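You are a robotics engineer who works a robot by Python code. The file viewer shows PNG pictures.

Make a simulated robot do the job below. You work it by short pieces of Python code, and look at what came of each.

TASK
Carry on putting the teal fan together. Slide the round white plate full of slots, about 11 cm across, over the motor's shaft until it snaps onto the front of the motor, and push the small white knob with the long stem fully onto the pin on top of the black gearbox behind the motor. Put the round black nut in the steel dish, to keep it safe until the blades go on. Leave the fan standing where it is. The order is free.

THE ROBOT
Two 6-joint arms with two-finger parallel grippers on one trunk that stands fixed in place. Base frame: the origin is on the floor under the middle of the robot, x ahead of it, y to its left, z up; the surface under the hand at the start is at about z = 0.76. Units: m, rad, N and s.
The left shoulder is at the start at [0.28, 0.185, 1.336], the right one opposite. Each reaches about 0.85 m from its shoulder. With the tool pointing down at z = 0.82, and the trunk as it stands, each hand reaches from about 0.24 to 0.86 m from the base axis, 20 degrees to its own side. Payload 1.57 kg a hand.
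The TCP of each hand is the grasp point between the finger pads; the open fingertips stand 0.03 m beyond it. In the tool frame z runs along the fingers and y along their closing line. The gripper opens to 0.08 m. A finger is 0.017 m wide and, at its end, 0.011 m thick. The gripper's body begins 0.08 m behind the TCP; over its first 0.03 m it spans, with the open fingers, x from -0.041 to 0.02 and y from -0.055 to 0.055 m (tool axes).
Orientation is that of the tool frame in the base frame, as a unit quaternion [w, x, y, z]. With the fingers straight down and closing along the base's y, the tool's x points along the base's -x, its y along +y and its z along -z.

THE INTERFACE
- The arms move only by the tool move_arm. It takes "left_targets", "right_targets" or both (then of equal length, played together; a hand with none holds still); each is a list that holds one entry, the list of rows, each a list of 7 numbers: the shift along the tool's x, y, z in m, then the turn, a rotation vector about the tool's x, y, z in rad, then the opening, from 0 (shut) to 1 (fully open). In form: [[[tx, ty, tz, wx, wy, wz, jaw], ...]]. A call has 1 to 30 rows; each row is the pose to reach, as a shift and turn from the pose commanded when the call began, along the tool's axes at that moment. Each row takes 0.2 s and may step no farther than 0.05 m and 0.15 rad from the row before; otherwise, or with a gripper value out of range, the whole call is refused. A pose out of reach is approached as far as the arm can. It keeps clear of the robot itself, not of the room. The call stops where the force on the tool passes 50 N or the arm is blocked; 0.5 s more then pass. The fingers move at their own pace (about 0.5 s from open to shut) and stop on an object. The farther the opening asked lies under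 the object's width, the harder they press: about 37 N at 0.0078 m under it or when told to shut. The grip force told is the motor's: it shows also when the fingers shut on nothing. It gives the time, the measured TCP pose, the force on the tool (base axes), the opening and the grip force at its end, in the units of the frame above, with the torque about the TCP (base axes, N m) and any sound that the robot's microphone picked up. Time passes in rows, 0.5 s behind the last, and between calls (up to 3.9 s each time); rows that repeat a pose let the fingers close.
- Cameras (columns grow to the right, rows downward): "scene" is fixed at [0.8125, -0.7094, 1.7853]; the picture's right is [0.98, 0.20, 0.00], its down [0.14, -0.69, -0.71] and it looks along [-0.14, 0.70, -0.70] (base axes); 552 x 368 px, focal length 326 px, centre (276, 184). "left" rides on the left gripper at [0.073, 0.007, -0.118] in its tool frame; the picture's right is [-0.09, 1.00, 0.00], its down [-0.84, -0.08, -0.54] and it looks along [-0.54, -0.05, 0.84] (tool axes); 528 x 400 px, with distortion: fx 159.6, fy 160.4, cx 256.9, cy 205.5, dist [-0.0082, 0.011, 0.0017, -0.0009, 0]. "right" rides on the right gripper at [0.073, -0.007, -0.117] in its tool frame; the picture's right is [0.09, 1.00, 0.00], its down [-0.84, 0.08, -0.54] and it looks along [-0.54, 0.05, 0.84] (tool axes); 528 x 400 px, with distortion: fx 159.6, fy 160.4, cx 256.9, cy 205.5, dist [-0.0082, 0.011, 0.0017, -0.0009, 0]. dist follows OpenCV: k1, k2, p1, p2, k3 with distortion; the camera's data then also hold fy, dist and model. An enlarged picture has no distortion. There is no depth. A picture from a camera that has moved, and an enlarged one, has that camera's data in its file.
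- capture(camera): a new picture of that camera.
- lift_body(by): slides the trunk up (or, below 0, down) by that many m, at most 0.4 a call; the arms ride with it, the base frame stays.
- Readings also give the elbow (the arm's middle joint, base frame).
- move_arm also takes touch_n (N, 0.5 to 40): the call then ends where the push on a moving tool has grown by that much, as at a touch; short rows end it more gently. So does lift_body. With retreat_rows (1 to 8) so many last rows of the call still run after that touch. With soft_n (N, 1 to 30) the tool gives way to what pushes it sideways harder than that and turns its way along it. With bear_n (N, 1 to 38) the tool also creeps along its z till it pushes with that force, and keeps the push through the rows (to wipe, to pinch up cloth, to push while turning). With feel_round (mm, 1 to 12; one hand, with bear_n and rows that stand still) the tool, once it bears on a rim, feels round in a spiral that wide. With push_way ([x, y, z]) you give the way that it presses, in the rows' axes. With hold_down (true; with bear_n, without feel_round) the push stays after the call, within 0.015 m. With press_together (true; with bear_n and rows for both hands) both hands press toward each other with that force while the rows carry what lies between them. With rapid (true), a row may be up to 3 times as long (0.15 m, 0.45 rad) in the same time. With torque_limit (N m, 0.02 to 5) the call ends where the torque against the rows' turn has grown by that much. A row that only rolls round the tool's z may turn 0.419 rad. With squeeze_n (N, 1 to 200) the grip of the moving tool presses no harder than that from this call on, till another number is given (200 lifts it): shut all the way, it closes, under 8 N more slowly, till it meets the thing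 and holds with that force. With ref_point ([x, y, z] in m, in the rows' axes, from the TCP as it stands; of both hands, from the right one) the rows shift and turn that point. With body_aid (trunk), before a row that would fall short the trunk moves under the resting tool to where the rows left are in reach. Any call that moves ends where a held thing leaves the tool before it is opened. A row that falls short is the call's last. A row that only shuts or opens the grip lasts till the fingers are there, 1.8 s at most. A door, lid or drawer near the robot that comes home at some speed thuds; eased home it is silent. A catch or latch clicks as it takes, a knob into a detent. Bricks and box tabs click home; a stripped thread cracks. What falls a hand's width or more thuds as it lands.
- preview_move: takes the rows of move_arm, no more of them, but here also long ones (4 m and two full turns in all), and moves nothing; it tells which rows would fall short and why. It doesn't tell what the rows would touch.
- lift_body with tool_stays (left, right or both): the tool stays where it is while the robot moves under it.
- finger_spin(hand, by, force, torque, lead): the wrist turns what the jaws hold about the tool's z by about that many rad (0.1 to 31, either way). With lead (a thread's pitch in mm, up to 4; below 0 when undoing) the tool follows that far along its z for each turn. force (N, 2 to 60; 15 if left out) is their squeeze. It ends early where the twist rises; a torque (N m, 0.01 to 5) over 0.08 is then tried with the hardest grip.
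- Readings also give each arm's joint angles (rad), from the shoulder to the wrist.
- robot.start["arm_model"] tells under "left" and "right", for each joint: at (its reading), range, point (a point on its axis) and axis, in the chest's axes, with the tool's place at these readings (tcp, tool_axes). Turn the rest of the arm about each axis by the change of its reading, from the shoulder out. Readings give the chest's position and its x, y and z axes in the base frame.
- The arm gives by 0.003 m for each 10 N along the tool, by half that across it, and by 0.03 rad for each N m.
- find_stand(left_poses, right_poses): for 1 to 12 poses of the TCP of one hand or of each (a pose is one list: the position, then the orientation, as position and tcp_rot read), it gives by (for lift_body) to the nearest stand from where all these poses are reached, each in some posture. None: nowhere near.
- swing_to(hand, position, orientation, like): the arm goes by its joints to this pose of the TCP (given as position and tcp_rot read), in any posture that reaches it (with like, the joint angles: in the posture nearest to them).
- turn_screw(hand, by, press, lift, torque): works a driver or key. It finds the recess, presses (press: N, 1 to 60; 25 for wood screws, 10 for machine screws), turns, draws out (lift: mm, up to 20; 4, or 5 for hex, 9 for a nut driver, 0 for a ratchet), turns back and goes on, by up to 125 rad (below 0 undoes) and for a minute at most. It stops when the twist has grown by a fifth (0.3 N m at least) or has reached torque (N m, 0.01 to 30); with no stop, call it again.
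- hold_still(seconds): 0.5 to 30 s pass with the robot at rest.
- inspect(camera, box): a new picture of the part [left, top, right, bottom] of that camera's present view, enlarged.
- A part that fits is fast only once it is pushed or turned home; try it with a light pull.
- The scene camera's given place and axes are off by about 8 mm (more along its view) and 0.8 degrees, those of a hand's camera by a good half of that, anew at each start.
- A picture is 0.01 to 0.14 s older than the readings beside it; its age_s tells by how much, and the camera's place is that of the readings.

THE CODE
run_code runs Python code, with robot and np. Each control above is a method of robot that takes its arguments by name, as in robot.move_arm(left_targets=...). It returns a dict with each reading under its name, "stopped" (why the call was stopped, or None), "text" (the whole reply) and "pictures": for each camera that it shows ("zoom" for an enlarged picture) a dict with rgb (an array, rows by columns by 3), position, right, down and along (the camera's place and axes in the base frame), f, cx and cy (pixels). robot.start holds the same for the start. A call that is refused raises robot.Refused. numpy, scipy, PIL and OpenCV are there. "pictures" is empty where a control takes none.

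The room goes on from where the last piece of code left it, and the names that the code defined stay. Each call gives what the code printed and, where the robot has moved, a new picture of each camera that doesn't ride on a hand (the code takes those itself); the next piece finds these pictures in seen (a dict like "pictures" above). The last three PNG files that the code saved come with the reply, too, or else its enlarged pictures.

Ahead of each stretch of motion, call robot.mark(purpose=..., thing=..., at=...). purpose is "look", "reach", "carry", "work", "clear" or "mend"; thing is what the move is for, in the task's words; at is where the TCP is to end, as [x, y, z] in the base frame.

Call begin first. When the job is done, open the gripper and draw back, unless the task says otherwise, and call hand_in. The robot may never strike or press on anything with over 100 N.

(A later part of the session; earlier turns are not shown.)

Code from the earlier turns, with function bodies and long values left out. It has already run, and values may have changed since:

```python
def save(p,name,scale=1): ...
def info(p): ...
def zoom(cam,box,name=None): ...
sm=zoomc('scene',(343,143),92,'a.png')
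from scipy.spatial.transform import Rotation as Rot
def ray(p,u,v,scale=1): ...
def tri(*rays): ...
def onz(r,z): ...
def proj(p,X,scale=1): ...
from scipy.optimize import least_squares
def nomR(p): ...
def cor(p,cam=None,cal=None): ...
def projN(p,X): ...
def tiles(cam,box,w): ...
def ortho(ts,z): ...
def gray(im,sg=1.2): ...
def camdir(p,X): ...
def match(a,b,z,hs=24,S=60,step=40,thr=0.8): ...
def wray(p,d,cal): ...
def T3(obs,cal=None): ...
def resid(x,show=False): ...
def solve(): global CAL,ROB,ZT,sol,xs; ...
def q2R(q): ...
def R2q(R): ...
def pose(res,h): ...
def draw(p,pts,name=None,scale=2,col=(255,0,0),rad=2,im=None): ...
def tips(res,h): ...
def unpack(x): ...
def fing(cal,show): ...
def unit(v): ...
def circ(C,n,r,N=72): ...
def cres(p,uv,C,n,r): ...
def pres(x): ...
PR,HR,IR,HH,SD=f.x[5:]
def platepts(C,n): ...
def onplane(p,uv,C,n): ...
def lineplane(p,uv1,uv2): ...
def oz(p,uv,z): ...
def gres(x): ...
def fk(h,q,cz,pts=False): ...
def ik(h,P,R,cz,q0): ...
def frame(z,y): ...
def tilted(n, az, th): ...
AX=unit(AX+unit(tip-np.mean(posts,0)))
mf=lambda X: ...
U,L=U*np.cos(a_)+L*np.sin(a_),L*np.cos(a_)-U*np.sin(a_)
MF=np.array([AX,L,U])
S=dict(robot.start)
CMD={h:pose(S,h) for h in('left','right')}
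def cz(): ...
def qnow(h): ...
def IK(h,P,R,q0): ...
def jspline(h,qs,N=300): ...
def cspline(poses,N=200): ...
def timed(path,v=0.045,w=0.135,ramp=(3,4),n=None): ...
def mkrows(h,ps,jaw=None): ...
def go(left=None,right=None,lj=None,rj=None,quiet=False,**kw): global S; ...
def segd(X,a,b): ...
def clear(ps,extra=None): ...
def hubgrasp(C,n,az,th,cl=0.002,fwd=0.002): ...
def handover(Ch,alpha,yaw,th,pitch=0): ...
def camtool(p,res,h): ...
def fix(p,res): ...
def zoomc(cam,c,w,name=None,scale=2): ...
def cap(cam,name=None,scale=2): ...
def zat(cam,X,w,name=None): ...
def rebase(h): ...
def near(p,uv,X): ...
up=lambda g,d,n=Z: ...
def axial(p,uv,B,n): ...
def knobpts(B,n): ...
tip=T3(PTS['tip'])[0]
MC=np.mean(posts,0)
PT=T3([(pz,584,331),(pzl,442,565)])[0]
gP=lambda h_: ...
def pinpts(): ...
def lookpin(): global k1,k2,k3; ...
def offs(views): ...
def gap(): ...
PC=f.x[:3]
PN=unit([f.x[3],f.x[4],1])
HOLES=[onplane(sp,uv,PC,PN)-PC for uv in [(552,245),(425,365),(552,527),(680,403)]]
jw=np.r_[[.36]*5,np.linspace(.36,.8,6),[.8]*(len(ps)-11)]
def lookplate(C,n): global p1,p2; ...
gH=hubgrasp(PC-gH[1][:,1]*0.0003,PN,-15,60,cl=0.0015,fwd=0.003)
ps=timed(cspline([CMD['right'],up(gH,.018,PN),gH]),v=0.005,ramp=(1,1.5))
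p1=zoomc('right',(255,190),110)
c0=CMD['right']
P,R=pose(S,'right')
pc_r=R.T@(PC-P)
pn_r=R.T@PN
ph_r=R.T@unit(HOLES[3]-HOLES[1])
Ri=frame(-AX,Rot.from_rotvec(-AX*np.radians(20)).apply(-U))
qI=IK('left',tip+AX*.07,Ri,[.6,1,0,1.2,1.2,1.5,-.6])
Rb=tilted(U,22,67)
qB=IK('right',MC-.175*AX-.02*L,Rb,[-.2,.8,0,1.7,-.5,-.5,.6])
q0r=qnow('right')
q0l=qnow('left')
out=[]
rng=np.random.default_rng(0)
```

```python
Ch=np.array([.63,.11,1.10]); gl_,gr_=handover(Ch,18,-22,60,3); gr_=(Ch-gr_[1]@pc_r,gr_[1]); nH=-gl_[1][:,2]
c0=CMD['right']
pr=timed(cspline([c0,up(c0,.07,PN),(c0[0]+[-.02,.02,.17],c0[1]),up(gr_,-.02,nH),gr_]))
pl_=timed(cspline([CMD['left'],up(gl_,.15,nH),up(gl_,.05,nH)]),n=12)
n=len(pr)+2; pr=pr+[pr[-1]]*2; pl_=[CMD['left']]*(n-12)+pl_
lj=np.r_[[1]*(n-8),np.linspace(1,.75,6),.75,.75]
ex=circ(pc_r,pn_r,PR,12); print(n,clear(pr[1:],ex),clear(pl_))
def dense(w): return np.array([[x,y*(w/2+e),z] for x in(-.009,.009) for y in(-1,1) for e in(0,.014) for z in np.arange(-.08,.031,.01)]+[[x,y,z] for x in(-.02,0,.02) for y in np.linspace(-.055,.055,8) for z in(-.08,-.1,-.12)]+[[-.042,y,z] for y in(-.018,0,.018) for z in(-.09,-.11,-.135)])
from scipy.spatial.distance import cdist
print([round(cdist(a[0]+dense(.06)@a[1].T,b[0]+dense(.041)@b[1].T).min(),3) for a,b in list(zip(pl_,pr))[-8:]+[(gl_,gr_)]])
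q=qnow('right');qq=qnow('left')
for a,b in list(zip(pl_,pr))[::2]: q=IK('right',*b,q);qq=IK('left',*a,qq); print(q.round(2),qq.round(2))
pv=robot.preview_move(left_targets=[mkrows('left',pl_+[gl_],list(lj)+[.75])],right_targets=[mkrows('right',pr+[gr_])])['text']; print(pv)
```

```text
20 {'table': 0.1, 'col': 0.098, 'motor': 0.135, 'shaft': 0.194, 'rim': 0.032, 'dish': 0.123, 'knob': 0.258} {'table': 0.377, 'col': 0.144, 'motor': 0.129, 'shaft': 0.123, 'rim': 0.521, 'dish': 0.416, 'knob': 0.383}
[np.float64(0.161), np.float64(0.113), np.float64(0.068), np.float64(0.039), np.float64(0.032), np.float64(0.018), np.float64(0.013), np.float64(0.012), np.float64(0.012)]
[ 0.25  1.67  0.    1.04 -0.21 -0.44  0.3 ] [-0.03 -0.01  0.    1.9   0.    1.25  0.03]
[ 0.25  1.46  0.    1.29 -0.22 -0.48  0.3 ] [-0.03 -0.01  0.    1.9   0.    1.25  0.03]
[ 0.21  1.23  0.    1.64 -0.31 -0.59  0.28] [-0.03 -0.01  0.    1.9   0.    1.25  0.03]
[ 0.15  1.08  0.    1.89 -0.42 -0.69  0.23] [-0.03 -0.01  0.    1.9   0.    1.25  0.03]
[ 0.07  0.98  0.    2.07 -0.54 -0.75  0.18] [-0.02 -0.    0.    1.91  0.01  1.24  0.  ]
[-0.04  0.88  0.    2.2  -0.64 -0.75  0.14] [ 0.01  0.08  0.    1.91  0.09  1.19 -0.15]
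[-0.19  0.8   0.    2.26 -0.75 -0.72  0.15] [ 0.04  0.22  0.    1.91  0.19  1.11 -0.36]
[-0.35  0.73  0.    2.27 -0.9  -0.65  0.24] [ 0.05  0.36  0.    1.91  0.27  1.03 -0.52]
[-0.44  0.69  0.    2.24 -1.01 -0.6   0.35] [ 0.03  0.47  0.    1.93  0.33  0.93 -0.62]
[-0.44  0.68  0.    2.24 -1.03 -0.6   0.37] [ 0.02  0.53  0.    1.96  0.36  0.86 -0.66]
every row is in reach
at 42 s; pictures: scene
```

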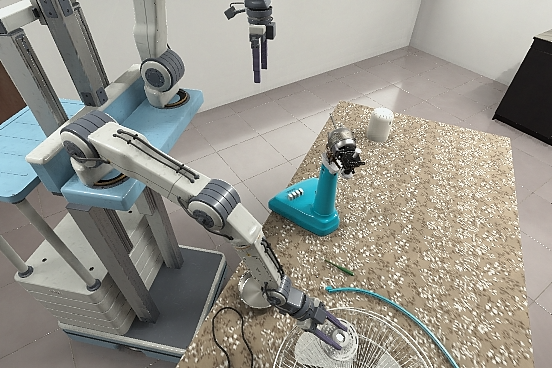

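```python
robot.mark(purpose='carry',thing='round white plate full of slots',at=gr_[0].tolist())
go(left=pl_,right=pr,lj=lj)
P,R=pose(S,'right'); C1=P+R@pc_r; n1=R@pn_r
h1=zat('left',C1,130); h2=zat('scene',C1,70); h3=zoomc('right',(255,180),200)
for p,nm in zip((h1,h2,h3),'abc'): draw(p,np.vstack([platepts(C1,n1),tips(S,'left')]),nm+'.png',rad=1)
```

```text
left at [0.6442 0.1313 1.1783] err mm [ 0.9 -0.7  0.4] rot [ 0.006  0.003 -0.   ] F [-0.4, -0.2, 1.2] w 0.0599 g 0.0
right at [0.6283 0.1022 1.1265] err mm [ 0.5  1.6 -2.2] rot [-0.007  0.001 -0.   ] F [0.1, 0.1, -0.1] w 0.0407 g 36.7
clock: 46.6
left_position: [0.6442, 0.1313, 1.1783]
left_tcp_rot: [-0.057, 0.184, 0.97, -0.146]
left_wrist_force: [-0.4, -0.2, 1.2]
left_wrist_torque: [0.0, -0.01, 0.01]
left_width: 0.0599
left_grip_force: 0.0
left_joint angles: [0.012, 0.524, 0.0, 1.965, 0.353, 0.859, -0.644]
left_elbow: [0.4796, 0.1863, 1.6017]
right_position: [0.6283, 0.1022, 1.1265]
right_tcp_rot: [0.281, -0.515, 0.78, 0.218]
right_wrist_force: [0.1, 0.1, -0.1]
right_wrist_torque: [-0.04, 0.0, 0.0]
right_width: 0.0407
right_grip_force: 36.7
right_joint angles: [-0.454, 0.675, 0.0, 2.239, -1.021, -0.588, 0.367]
right_elbow: [0.4901, -0.0835, 1.5689]
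left joints allow a turn about the tool's z of: [2.269, -3.665]
right joints allow a turn about the tool's z of: [2.618, -3.316]
trunk travel left (down, up): [-0.931, 0.059]
chest position: [0.279, -0.0002, 1.3374]
chest axes: [[1.0, 0.0, -0.0001], [0.0, 1.0, 0.0], [0.0001, 0.0, 1.0]]
at 47 s; pictures: scene, a.png, b.png, c.png
```

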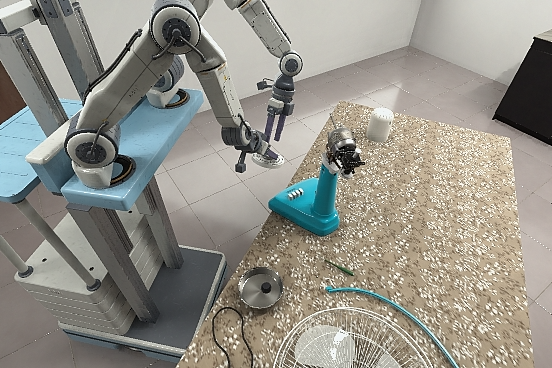

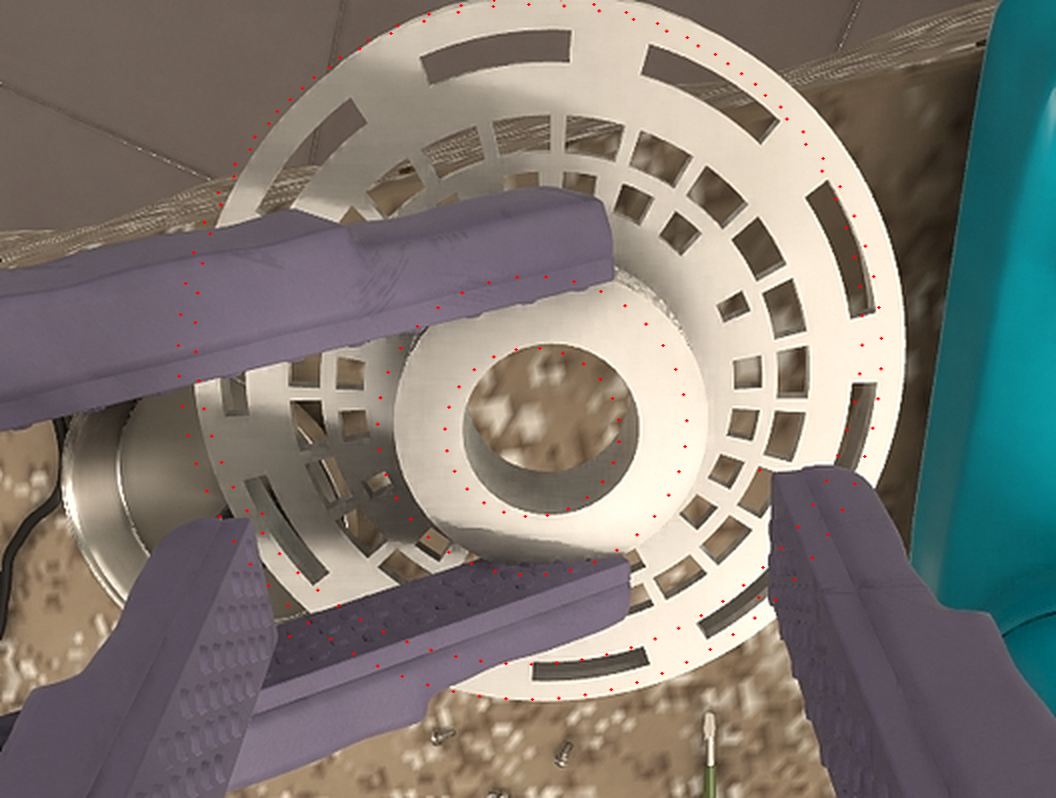

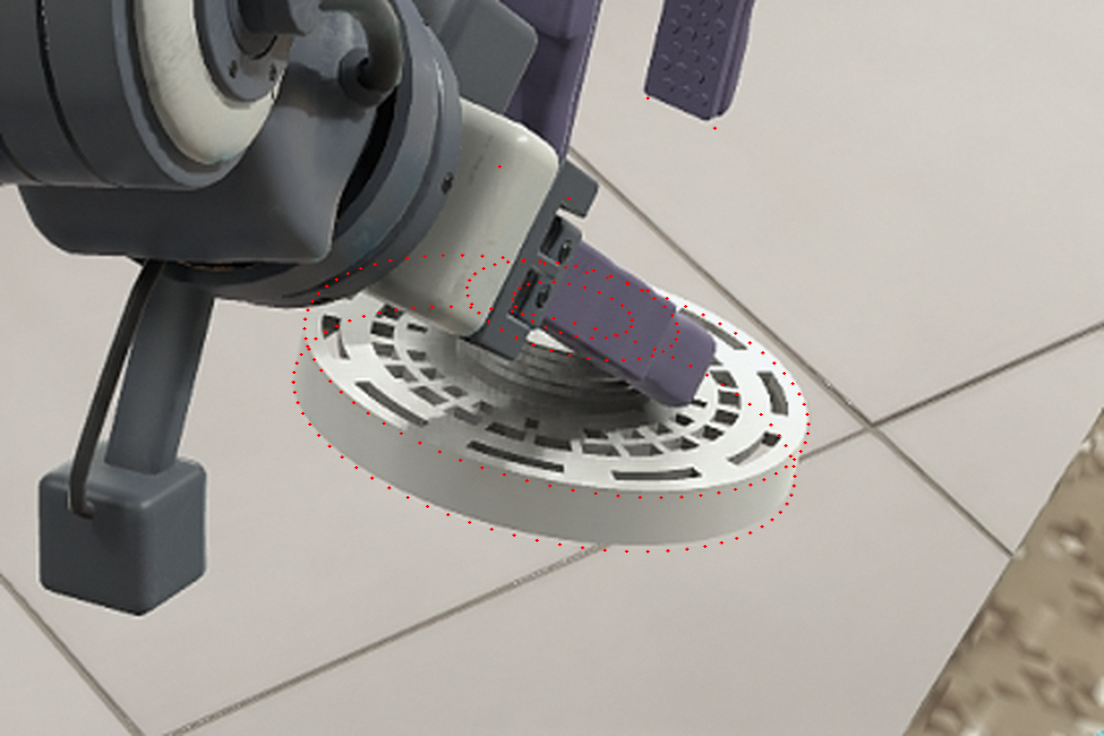

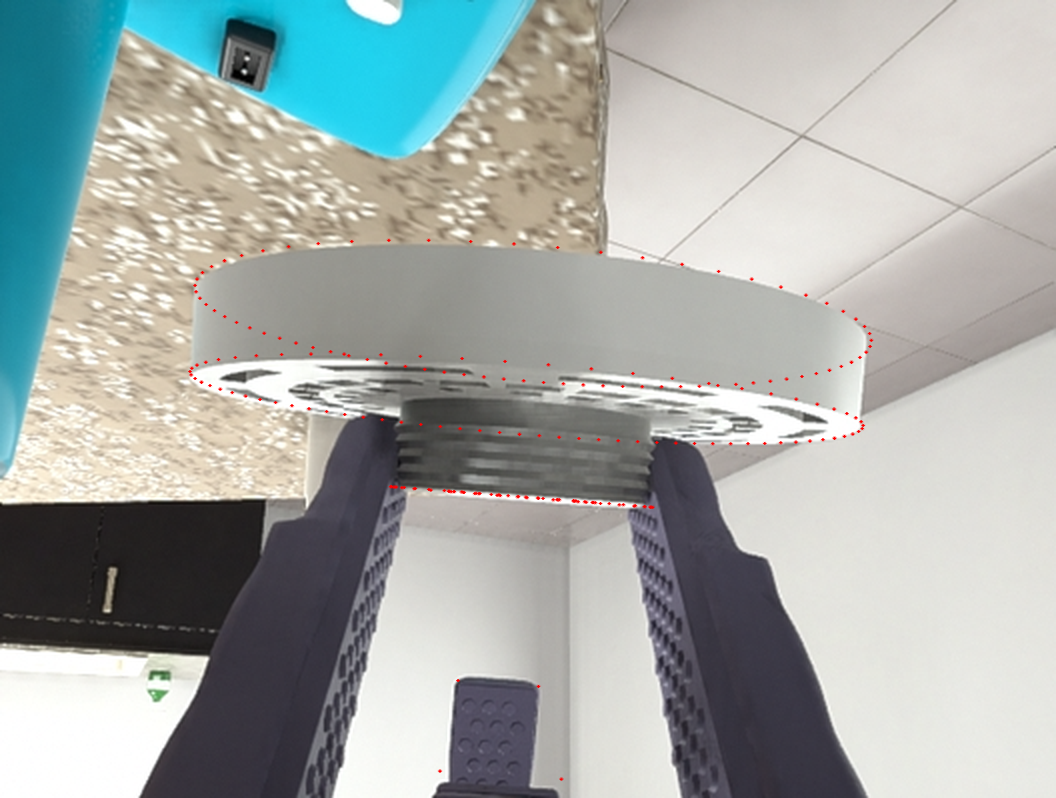

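```python
def fitplate(obs,C0,n0):
    e1=unit(np.cross(n0,[1,0,0]));e2=np.cross(n0,e1)
    def fr(x):
        C=C0+x[:3];n=unit(n0+x[3]*e1+x[4]*e2); G={'rim':(C,PR),'hole':(C+HH*n,IR),'hub':(C+HH*n,HR),'skirt':(C-SD*n,PR)}
        return [cres(p,uv,G[k][0],n,G[k][1]) for k,p,Ls in obs for uv in Ls]
    f=least_squares(fr,np.zeros(5),x_scale=0.01); print('fit',f.x,np.std(f.fun)); return C0+f.x[:3],unit(n0+f.x[3]*e1+f.x[4]*e2)
C2,n2=fitplate([('rim',h1,[(906,335),(550,701),(195,385),(460,2),(655,2),(300,97),(222,205),(800,95),(884,470),(720,645)]),('hole',h1,[(462,428),(639,428),(551,344),(551,514)])],C1,n1)
PL,RL=pose(S,'left'); print(RL.T@(C2-PL),RL.T@n2,RL.T@n1, RL.T@(C1-PL))
hl=[onplane(h1,uv,C2,n2)-C2 for uv in[(733,306),(380,484)]]; print([RL.T@x for x in hl])
```

```text
fit [ 0.0002  0.0039  0.0017 -0.0047 -0.0095] 0.00045933848778267254
[0.0021 0.0051 0.0815] [-0.0048  0.0119 -0.9999] [ 0.0057  0.0131 -0.9999] [0.0007 0.0021 0.0841]
[array([0.0113, 0.0287, 0.0003]), array([-0.0116, -0.0283, -0.0003])]
at 47 s; pictures: none, as the robot has not moved
```

```python
n2=unit(n1+n2); rebase('left'); gL=(C2+n2*0.0312,frame(-n2,RL[:,1]))
robot.mark(purpose='reach',thing='round white plate full of slots',at=gL[0].tolist())
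ps=timed(cspline([CMD['left'],up(gL,.028,n2),gL]),v=0.005,ramp=(1,1.5))
go(left=ps,touch_n=3,quiet=True); print(S['stopped'],S['right_wrist_force'])
h1=zat('left',C2,170,'a.png'); h3=zoomc('right',(255,195),100,'c.png')
```

```text
left at [0.6351 0.1224 1.1299] err mm [-0.8 -1.4  1. ] rot [-0.005 -0.007  0.003] F [0.0, 0.6, -0.9] w 0.0599 g 0.0
None [-0.9, -0.3, 0.2]
at 50 s; pictures: scene, a.png, c.png
```

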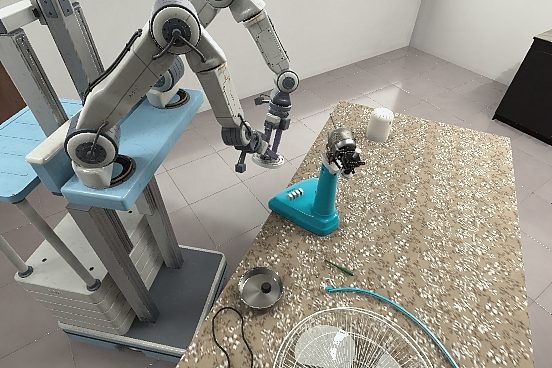

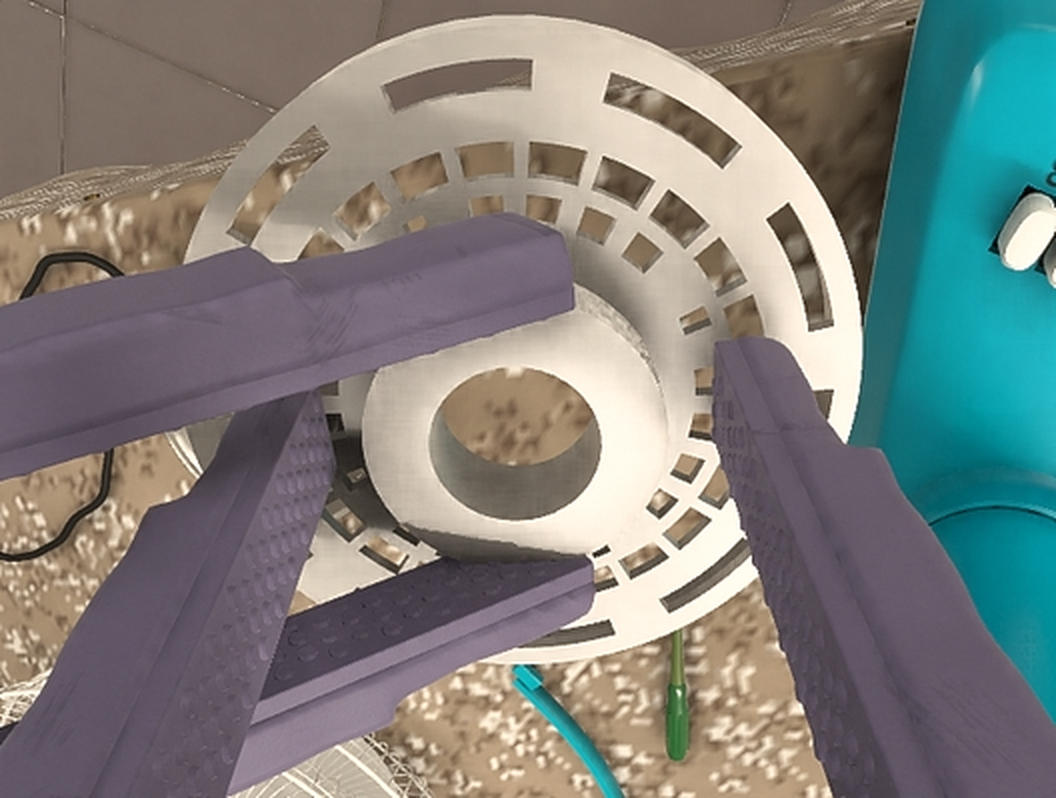

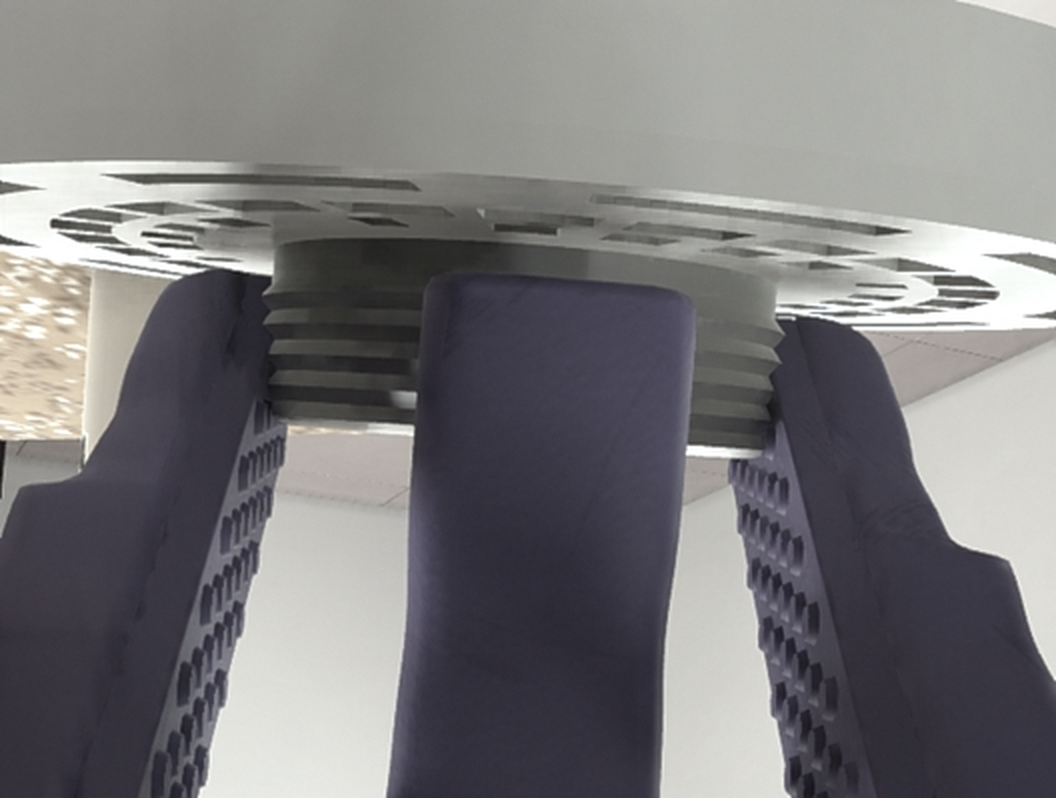

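```python
C3,n3=fitplate([('rim',h1,[(863,350),(520,14),(530,664),(184,262),(275,115),(850,440),(760,112),(750,575),(186,450)]),('hole',h1,[(429,443),(602,442),(515,367),(515,520)])],C2,n2)
PL,RL=pose(S,'left'); e=RL.T@(C3-PL); print(e,RL.T@n3)
c0=CMD['left']; tg=(c0[0]+c0[1]@np.array([np.clip(e[0],-.0015,.0015),np.clip(e[1],-.002,.002),0.0015]),c0[1])
go(left=[tg]*3,lj=[.62,.5,0.0])
h1=zat('left',C2,170,'a.png'); h3=zoomc('right',(255,195),100,'c.png')
```

```text
fit [-0.0008 -0.0012  0.0021  0.0147 -0.0047] 0.0004353510710370786
[ 0.0004 -0.0001  0.0301] [-0.0078  0.0131 -0.9999]
left at [0.6351 0.1221 1.1262] err mm [-0.1 -1.3 -1.4] rot [-0.009 -0.004  0.001] F [0.1, -1.6, 2.4] w 0.0408 g 35.7
clock: 50.6
left_position: [0.6351, 0.1221, 1.1262]
left_tcp_rot: [-0.055, 0.184, 0.969, -0.156]
left_wrist_force: [0.1, -1.6, 2.4]
left_mean force: [0.51, -1.21, 2.07]
left_wrist_torque: [0.02, 0.01, 0.01]
left_width: 0.0408
left_grip_force: 35.7
left_joint angles: [0.003, 0.63, 0.0, 2.021, 0.445, 0.712, -0.749]
left_elbow: [0.5014, 0.1877, 1.5808]
right_position: [0.6287, 0.103, 1.1261]
right_tcp_rot: [0.28, -0.515, 0.78, 0.219]
right_wrist_force: [-0.1, 2.0, -3.9]
right_mean force: [-0.72, 1.09, -3.09]
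right_wrist_torque: [-0.03, 0.02, 0.04]
right_width: 0.0407
right_grip_force: 36.7
right_joint angles: [-0.454, 0.677, 0.0, 2.239, -1.021, -0.588, 0.367]
right_elbow: [0.4904, -0.0824, 1.566]
left joints allow a turn about the tool's z of: [2.269, -3.665]
trunk travel left (down, up): [-0.931, 0.059]
chest position: [0.279, -0.0002, 1.3374]
chest axes: [[1.0, 0.0, -0.0001], [0.0, 1.0, 0.0], [0.0001, 0.0, 1.0]]
at 51 s; pictures: scene, a.png, c.png
```

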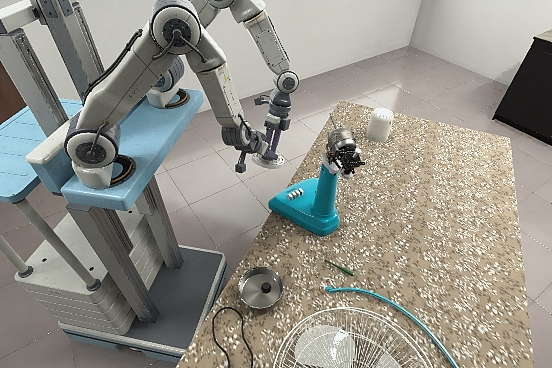

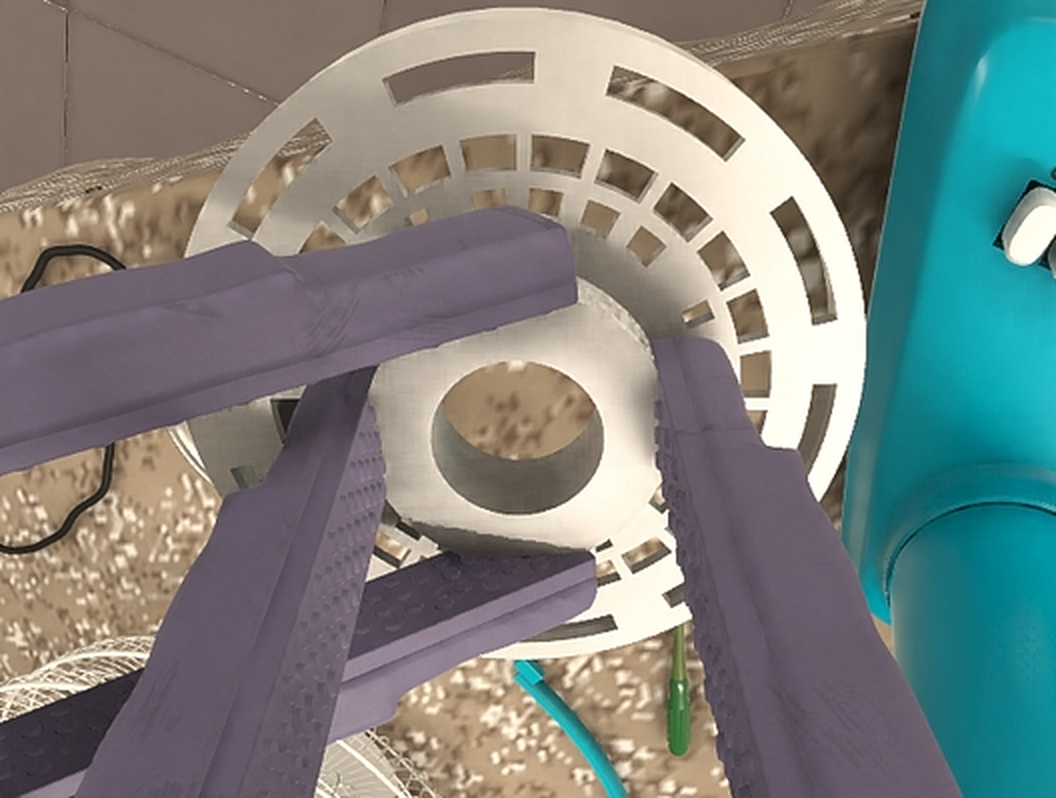

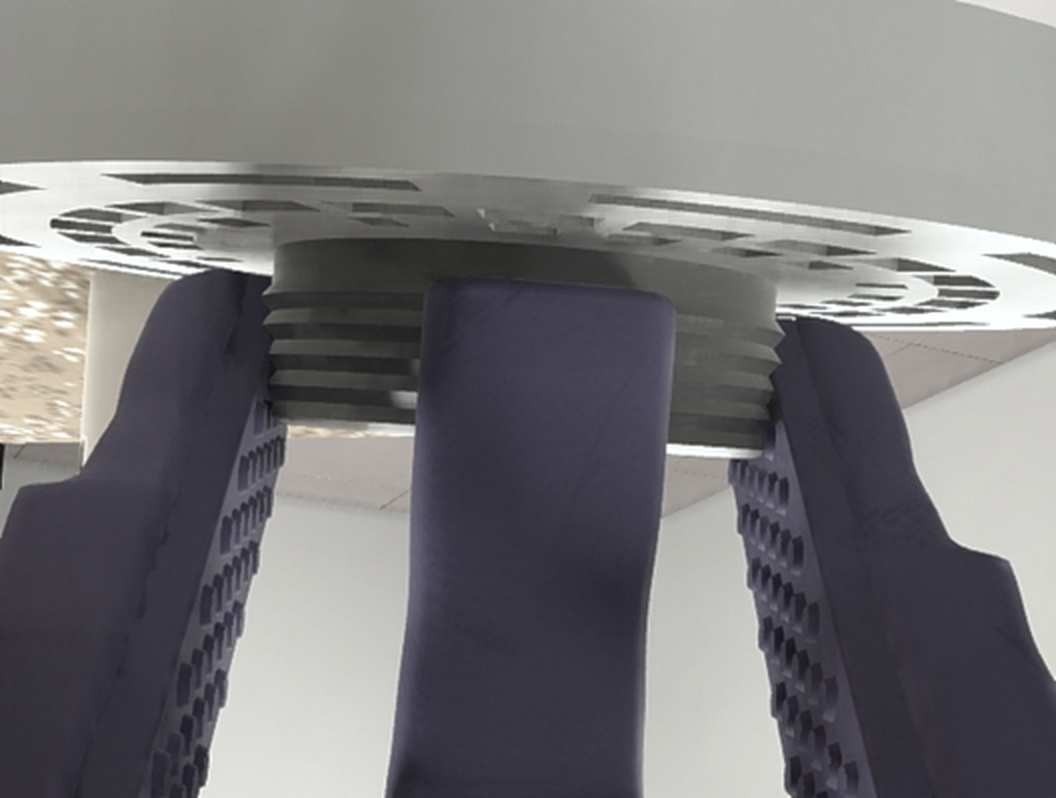

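```python
c0=CMD['right']; zr=c0[1][:,2]
robot.mark(purpose='clear',thing='round white plate full of slots',at=(c0[0]-zr*.085).tolist())
go(right=[up(c0,-d,zr) for d in(0,0,.006,.025,.052,.074,.085)],rj=[.66,.8,.8,.8,.8,.8,.8],quiet=True); print(S['stopped'],S['left_width'],S['left_wrist_force'])
h1=zat('left',C2,190,'a.png'); h3=zat('right',C2,130,'c.png')
for lat in(-.003,0,0.003): print('rear post end',mf(onplane(sm,(681,724),MC+lat*L,L)))
g1=zat('right',MC-.15*AX,80,'b.png')
```

```text
right at [0.6077 0.0478 1.1901] err mm [-1.9  1.1 -1.7] rot [-0.007 -0.001 -0.003] F [-0.1, -0.5, 0.4] w 0.0638 g 0.0
None 0.0408 [0.3, -0.3, -0.3]
rear post end [-161.    -3.     7.5]
rear post end [-158.2    0.     2.7]
rear post end [-155.5    3.    -2.1]
at 53 s; pictures: scene, a.png, c.png, b.png
```

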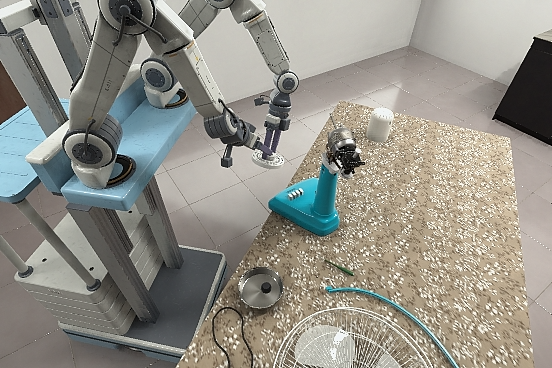

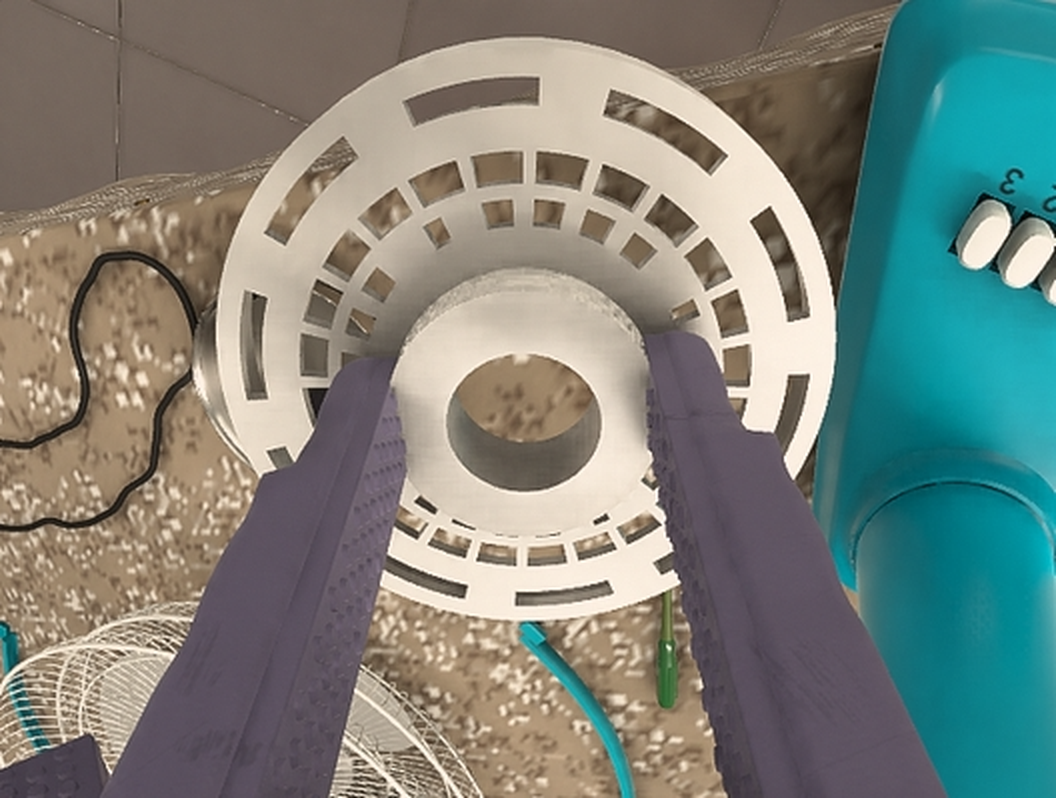

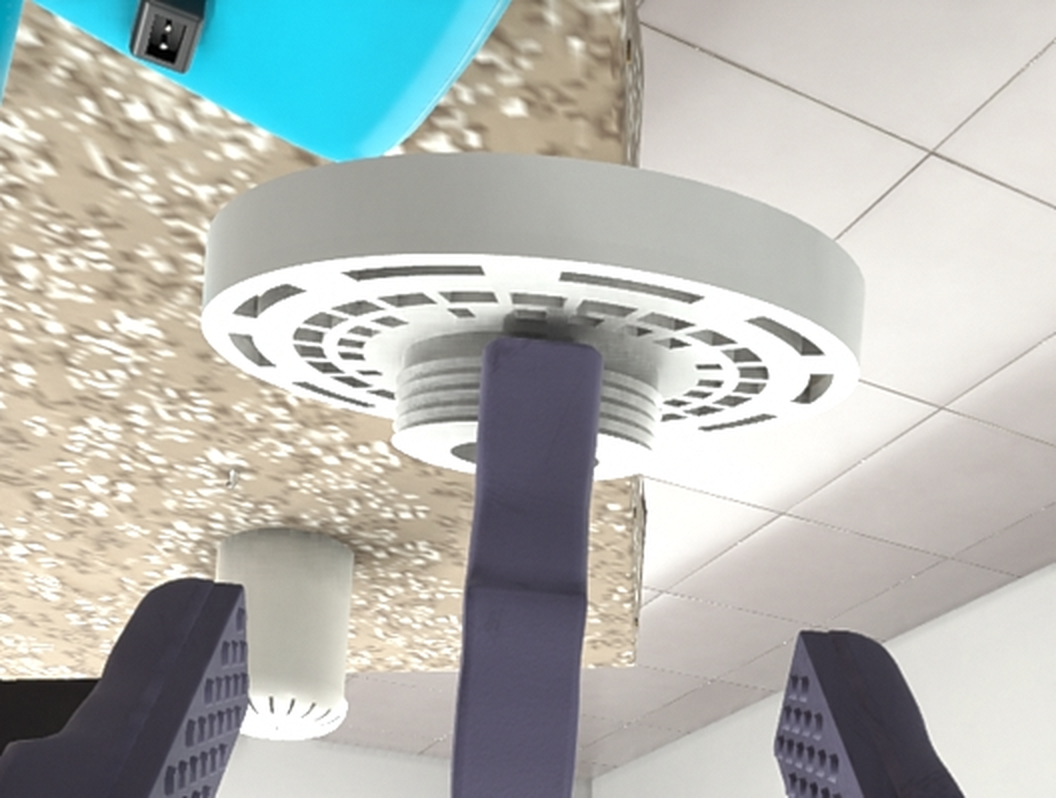

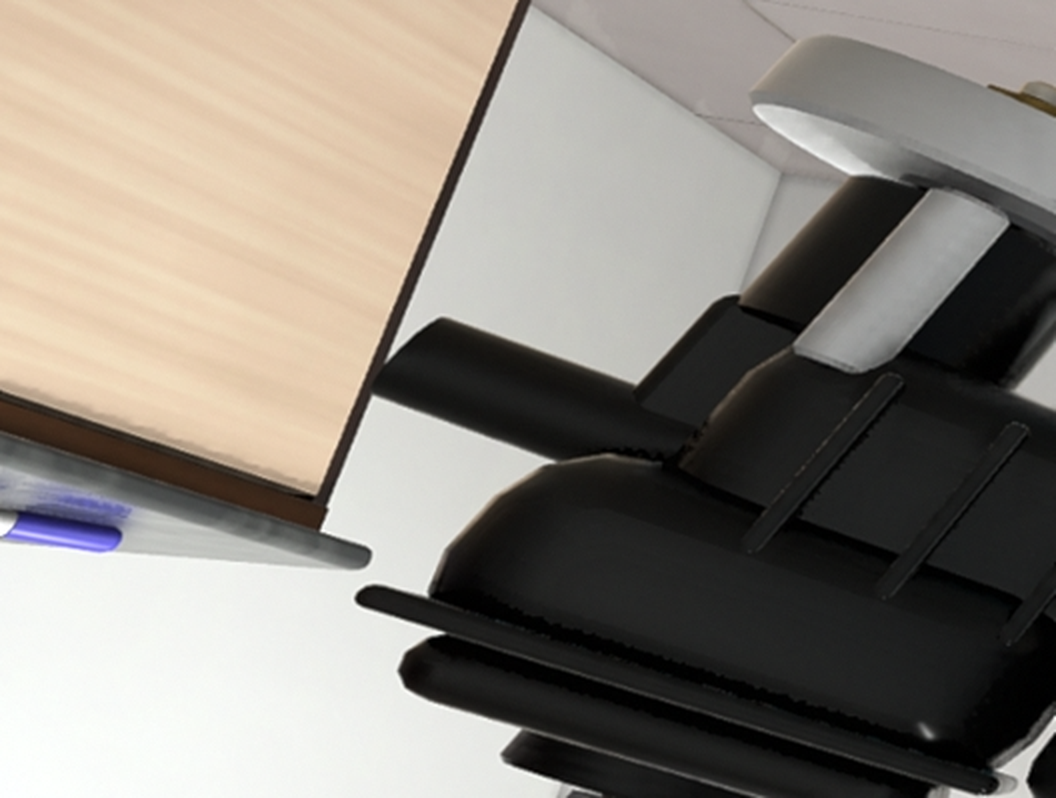

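```python
PL,RL=pose(S,'left')
obs=[('rim',h1,[(527,37),(217,335),(835,335),(527,621),(290,133),(745,115),(256,474),(795,478),(386,584),(678,580)]),('hole',h1,[(446,423),(601,423),(523,354),(523,491)]),
('rim',h3,[(201,322),(858,376),(470,254),(380,416),(700,440)]),('skirt',h3,[(470,153),(207,240),(864,290)])]
def fr(x):
    C=PL+RL@x[:3]; n=RL@unit([x[3],x[4],-1]); o=[]
    for k,p,Ls in obs:
        Cc=C+(x[6:9] if p is h3 else 0); c,r_={'rim':(Cc,x[5]),'hole':(Cc+HH*n,x[9]),'skirt':(Cc-SD*n,x[5])}[k]
        u,v,_=projN(cor(p),circ(c,n,r_,3000)); uv_=np.c_[u,v]*2+.5
        for uv in Ls:
            i=np.linalg.norm(uv_-uv,axis=1).argmin(); t=unit(uv_[(i+1)%3000]-uv_[i-1]); d=uv-uv_[i]; o.append(d[0]*t[1]-d[1]*t[0])
    return np.r_[o,x[6:9]/0.002,(x[2]-0.0315)/0.0005]
f=least_squares(fr,[0,0,.0315,0,0,.055,0,0,0,.013],x_scale=.01,diff_step=None); print(f.x,np.std(f.fun))
pc_l=f.x[:3].copy(); pn_l=unit([f.x[3],f.x[4],-1])
hl=[RL.T@(onplane(h1,uv,PL+RL@pc_l,RL@pn_l)-PL)-pc_l for uv in[(683,310),(438,233)]]; print(hl,[np.degrees(np.arctan2(x[0],x[1])) for x in hl])
ang=np.arctan2(hl[0][0],hl[0][1]); hd=np.array([np.sin(ang),np.cos(ang),0])
Ri=frame(AX,-U)@frame(pn_l,hd).T; print(MF@Ri)
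gI=lambda d:(MC+AX*d-Ri@pc_l,Ri)
RP,e=T3([(sm,681,724),(g1,406,355)]); print('rear post',mf(RP),e)
Rb=frame(L*np.sin(np.radians(67))-U*np.cos(np.radians(67)),AX)
gB=lambda d:(RP-AX*d-Rb@np.array([0,0.012,0.016]),Rb)
cl=CMD['left'];cr=CMD['right']
Rm=Rot.from_matrix([cl[1],Ri]).mean().as_matrix()
pl_=timed(cspline([cl,(cl[0]+[.02,.1,.04],Rm),gI(.16),gI(.108)]))
pr=timed(cspline([cr,(cr[0]+[.03,-.07,0],cr[1]),(gB(.05)[0]-L*.03,Rb),gB(.012)]),n=len(pl_))
print(len(pl_),clear(pl_,np.vstack([circ(pc_l+[0,0,.013],pn_l,PR,24),circ(pc_l,pn_l,.03,12)])),clear(pr))
rj=np.clip(np.linspace(.8,-.4,len(pr)),0,1)
q=qnow('right');qq=qnow('left')
for a,b in list(zip(pl_,pr))[::2]: q=IK('right',*b,q);qq=IK('left',*a,qq); print(q.round(2),qq.round(2),mf(b[0]))
print(robot.preview_move(left_targets=[mkrows('left',pl_+[gI(-.005)])],right_targets=[mkrows('right',pr+[gB(0)],list(rj)+[0])])['text'])
```

```text
[ 0.0005  0.0003  0.0309 -0.0101 -0.0075  0.0556  0.0015 -0.0002 -0.0025
  0.0129] 2.0440187794711626
[array([ 0.0114,  0.0283, -0.0003]), array([ 0.0283, -0.0117, -0.0002])] [np.float64(21.977082803581634), np.float64(112.39208934814171)]
[[-0.0101 -0.0075 -0.9999]
 [-0.9273  0.3742  0.0065]
 [-0.3741 -0.9273  0.0107]]
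rear post [-156.7    2.    -0.9] [0.0005, 0.0005]
13 {'table': 0.31, 'col': 0.085, 'motor': 0.077, 'shaft': 0.017, 'rim': 0.465, 'dish': 0.352, 'knob': 0.317} {'table': 0.357, 'col': 0.059, 'motor': -0.024, 'shaft': 0.138, 'rim': 0.339, 'dish': 0.337, 'knob': 0.345}
[-0.28  0.43  0.    2.38 -1.36 -0.6   0.58] [ 0.03  0.63  0.    2.01  0.46  0.72 -0.77] [ -23.6 -260.1  -27.4]
[-0.15  0.49  0.    2.31 -1.37 -0.65  0.57] [ 0.19  0.63  0.    2.01  0.63  0.8  -1.  ] [ -67.4 -236.4  -17.1]
[-0.08  0.62  0.    2.19 -1.23 -0.7   0.56] [ 0.39  0.67  0.    1.92  0.79  0.98 -1.18] [-113.9 -186.3   -8.4]
[-0.07  0.74  0.    2.04 -1.05 -0.73  0.58] [ 0.54  0.76  0.    1.77  0.9   1.19 -1.23] [-149.5 -132.9   -2.5]
[-0.09  0.85  0.    1.88 -0.85 -0.71  0.62] [ 0.63  0.87  0.    1.58  1.04  1.39 -1.19] [-177.   -76.5    2.1]
[-0.14  0.95  0.    1.72 -0.68 -0.66  0.65] [ 0.64  0.97  0.    1.42  1.18  1.5  -1.12] [-187.4  -28.4    4.9]
[-0.17  0.97  0.    1.66 -0.63 -0.63  0.66] [ 0.62  0.99  0.    1.4   1.24  1.5  -1.11] [-180.7  -12.7    5.3]
every row is in reach
at 53 s; pictures: scene
```

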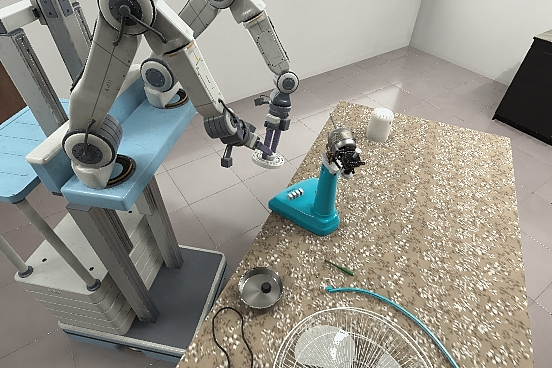

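```python
robot.mark(purpose='carry',thing='round white plate full of slots',at=gI(.108)[0].tolist())
go(left=pl_,right=pr,rj=rj)
def lookins():
    global h1,h2,h3
    PL,RL=pose(S,'left'); C=PL+RL@pc_l; n=RL@pn_l; print('plate by reading',mf(C),MF@n)
    ax=[MC+AX*d for d in np.arange(0,.0775,.011)]
    h1=zat('left',C,190); draw(h1,np.vstack([ax,circ(tip,AX,.004,12)]),'a.png',rad=1)
    h2=zat('scene',MC+AX*.02,92); draw(h2,np.vstack([platepts(C,n),ax]),'b.png',rad=1)
    h3=zoomc('right',(300,190),200,'c.png')
lookins()
```

```text
left at [0.7905 0.2897 1.2364] err mm [-0.4  2.4  0.3] rot [-0.001 -0.005  0.004] F [0.8, 0.6, -0.8] w 0.0408 g 36.3
right at [0.9034 0.0008 1.1472] err mm [ 0.5  0.8 -3.7] rot [-0.004 -0.001  0.007] F [-1.0, -0.4, 0.1] w 0.0001 g 28.9
clock: 56.4
left_position: [0.7905, 0.2897, 1.2364]
left_tcp_rot: [0.207, -0.059, 0.796, -0.566]
left_wrist_force: [0.8, 0.6, -0.8]
left_wrist_torque: [0.02, -0.03, -0.04]
left_width: 0.0408
left_grip_force: 36.3
left_joint angles: [0.62, 0.991, 0.0, 1.4, 1.239, 1.499, -1.112]
left_elbow: [0.5176, 0.3576, 1.4869]
right_position: [0.9034, 0.0008, 1.1472]
right_tcp_rot: [0.462, -0.107, 0.852, 0.224]
right_wrist_force: [-1.0, -0.4, 0.1]
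right_wrist_torque: [0.01, 0.0, 0.02]
right_width: 0.0001
right_grip_force: 28.9
right_joint angles: [-0.169, 0.969, 0.0, 1.67, -0.625, -0.634, 0.653]
right_elbow: [0.5659, -0.1355, 1.4935]
left joints allow a turn about the tool's z of: [1.745, -4.014]
right joints allow a turn about the tool's z of: [2.269, -3.665]
trunk travel left (down, up): [-0.931, 0.059]
chest position: [0.2791, -0.0001, 1.3373]
chest axes: [[1.0, 0.0001, -0.0001], [-0.0001, 1.0, 0.0], [0.0001, 0.0, 1.0]]
plate by reading [110.3   0.8  -0.2] [ 1.     -0.0049 -0.0039]
at 56 s; pictures: scene, a.png, b.png, c.png
```

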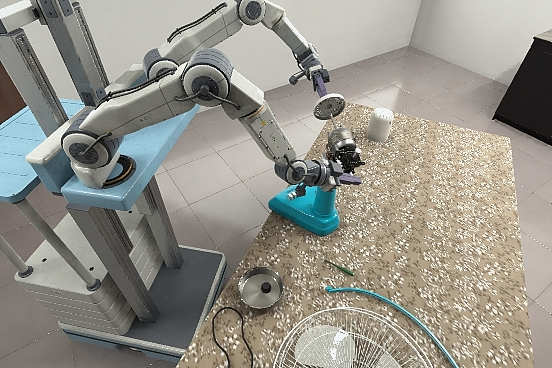

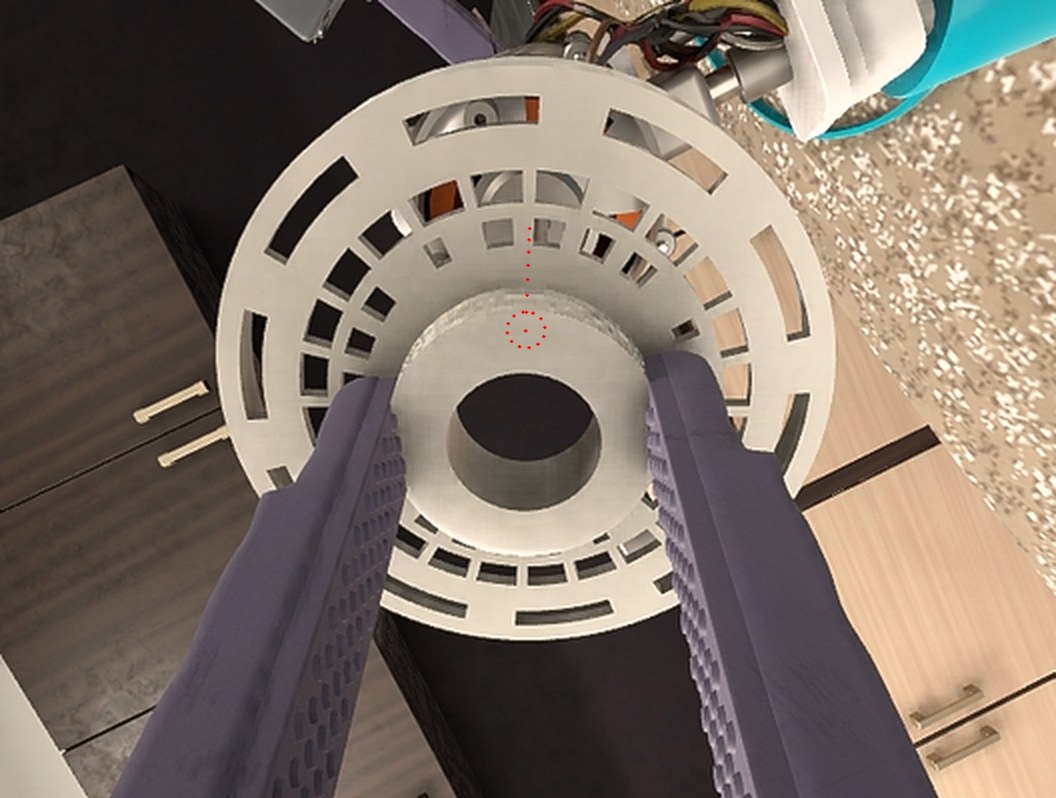

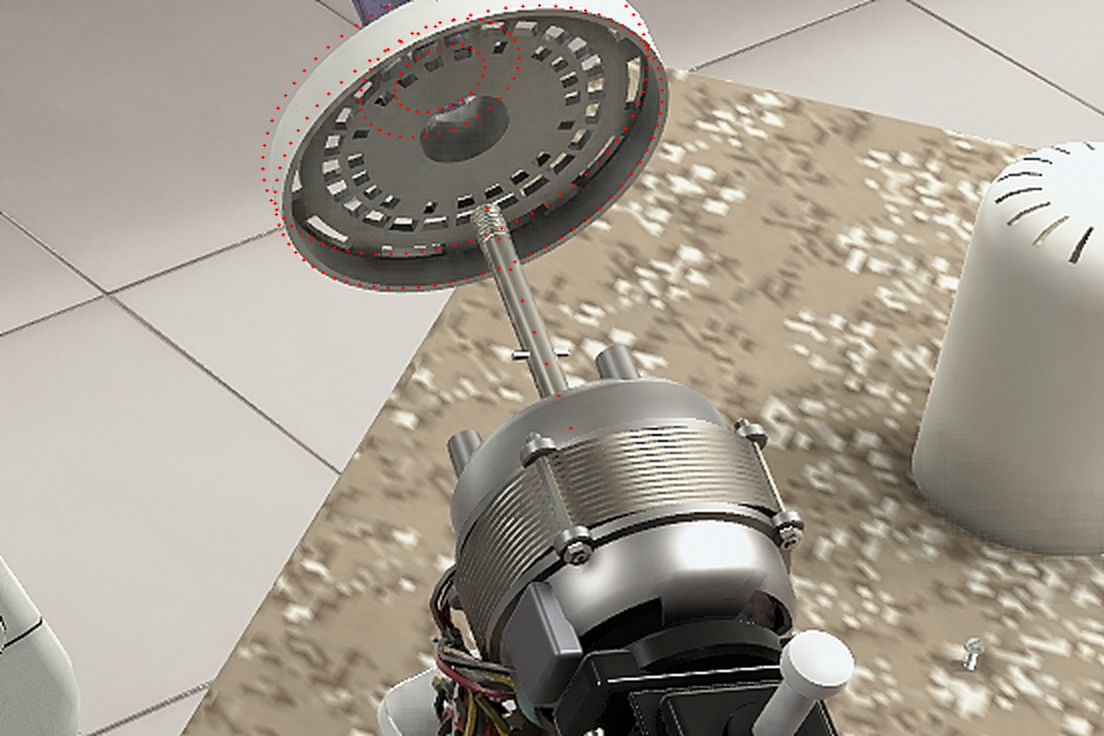

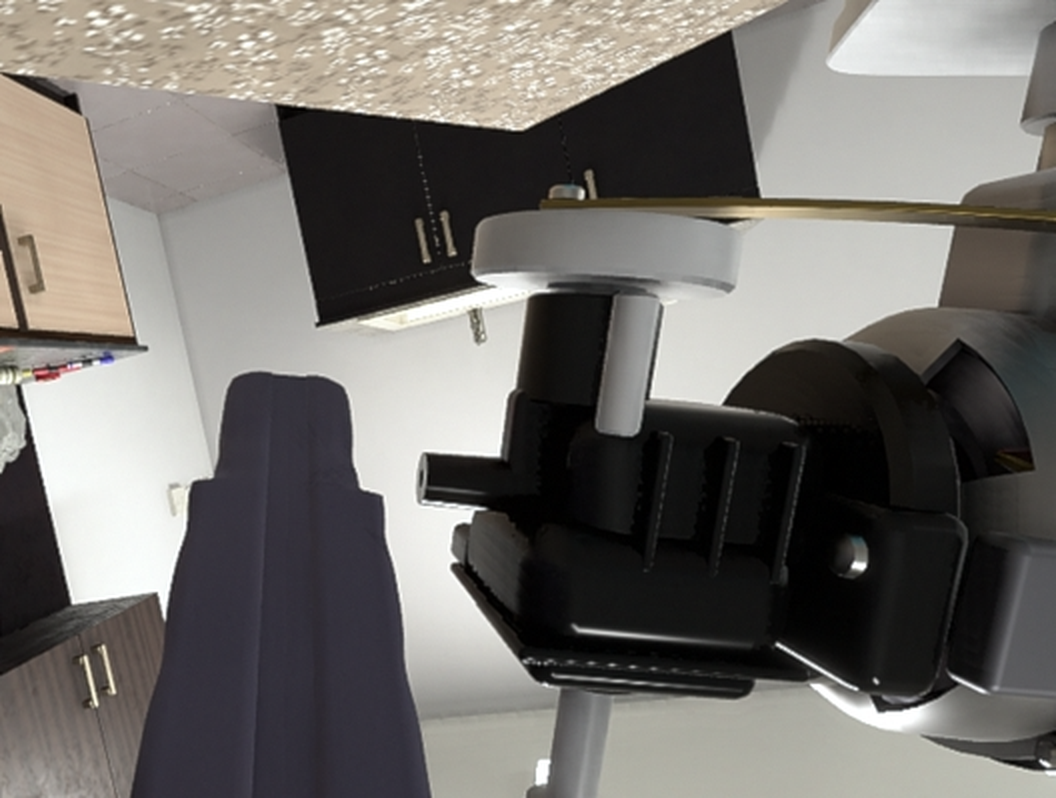

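```python
cl=CMD['left'];cr=CMD['right']
robot.mark(purpose='work',thing='round white plate full of slots',at=gI(0.003)[0].tolist())
N=14
pl_=[(cl[0]-AX*0.07*(i+1)/N-L*0.001*min(1,(i+1)/4),cl[1]) for i in range(N)]
pr=[(cr[0]+(AX*0.0125+U*.002)*(i+1)/N,cr[1]) for i in range(N)]
go(left=pl_,right=pr,touch_n=2.0,quiet=True); print(S['stopped'],MF@np.array(S['left_wrist_force']),MF@np.array(S['right_wrist_force']))
lookins()
```

```text
left at [0.8148 0.2256 1.2159] err mm [-2.   0.2 -0.3] rot [-0.001 -0.006 -0.   ] F [0.3, -0.6, -0.3] w 0.0408 g 36.8
right at [0.8991 0.0111 1.1541] err mm [ 0.6  0.6 -2.3] rot [-0.005  0.001  0.005] F [0.5, 0.4, -0.4] w 0.0001 g 28.5
None [-0.7278  0.0458 -0.0909] [ 0.0452  0.663  -0.3583]
plate by reading [38.9 -2.7 -0.6] [ 1.     -0.0011 -0.0031]
at 60 s; pictures: scene, a.png, b.png, c.png
```

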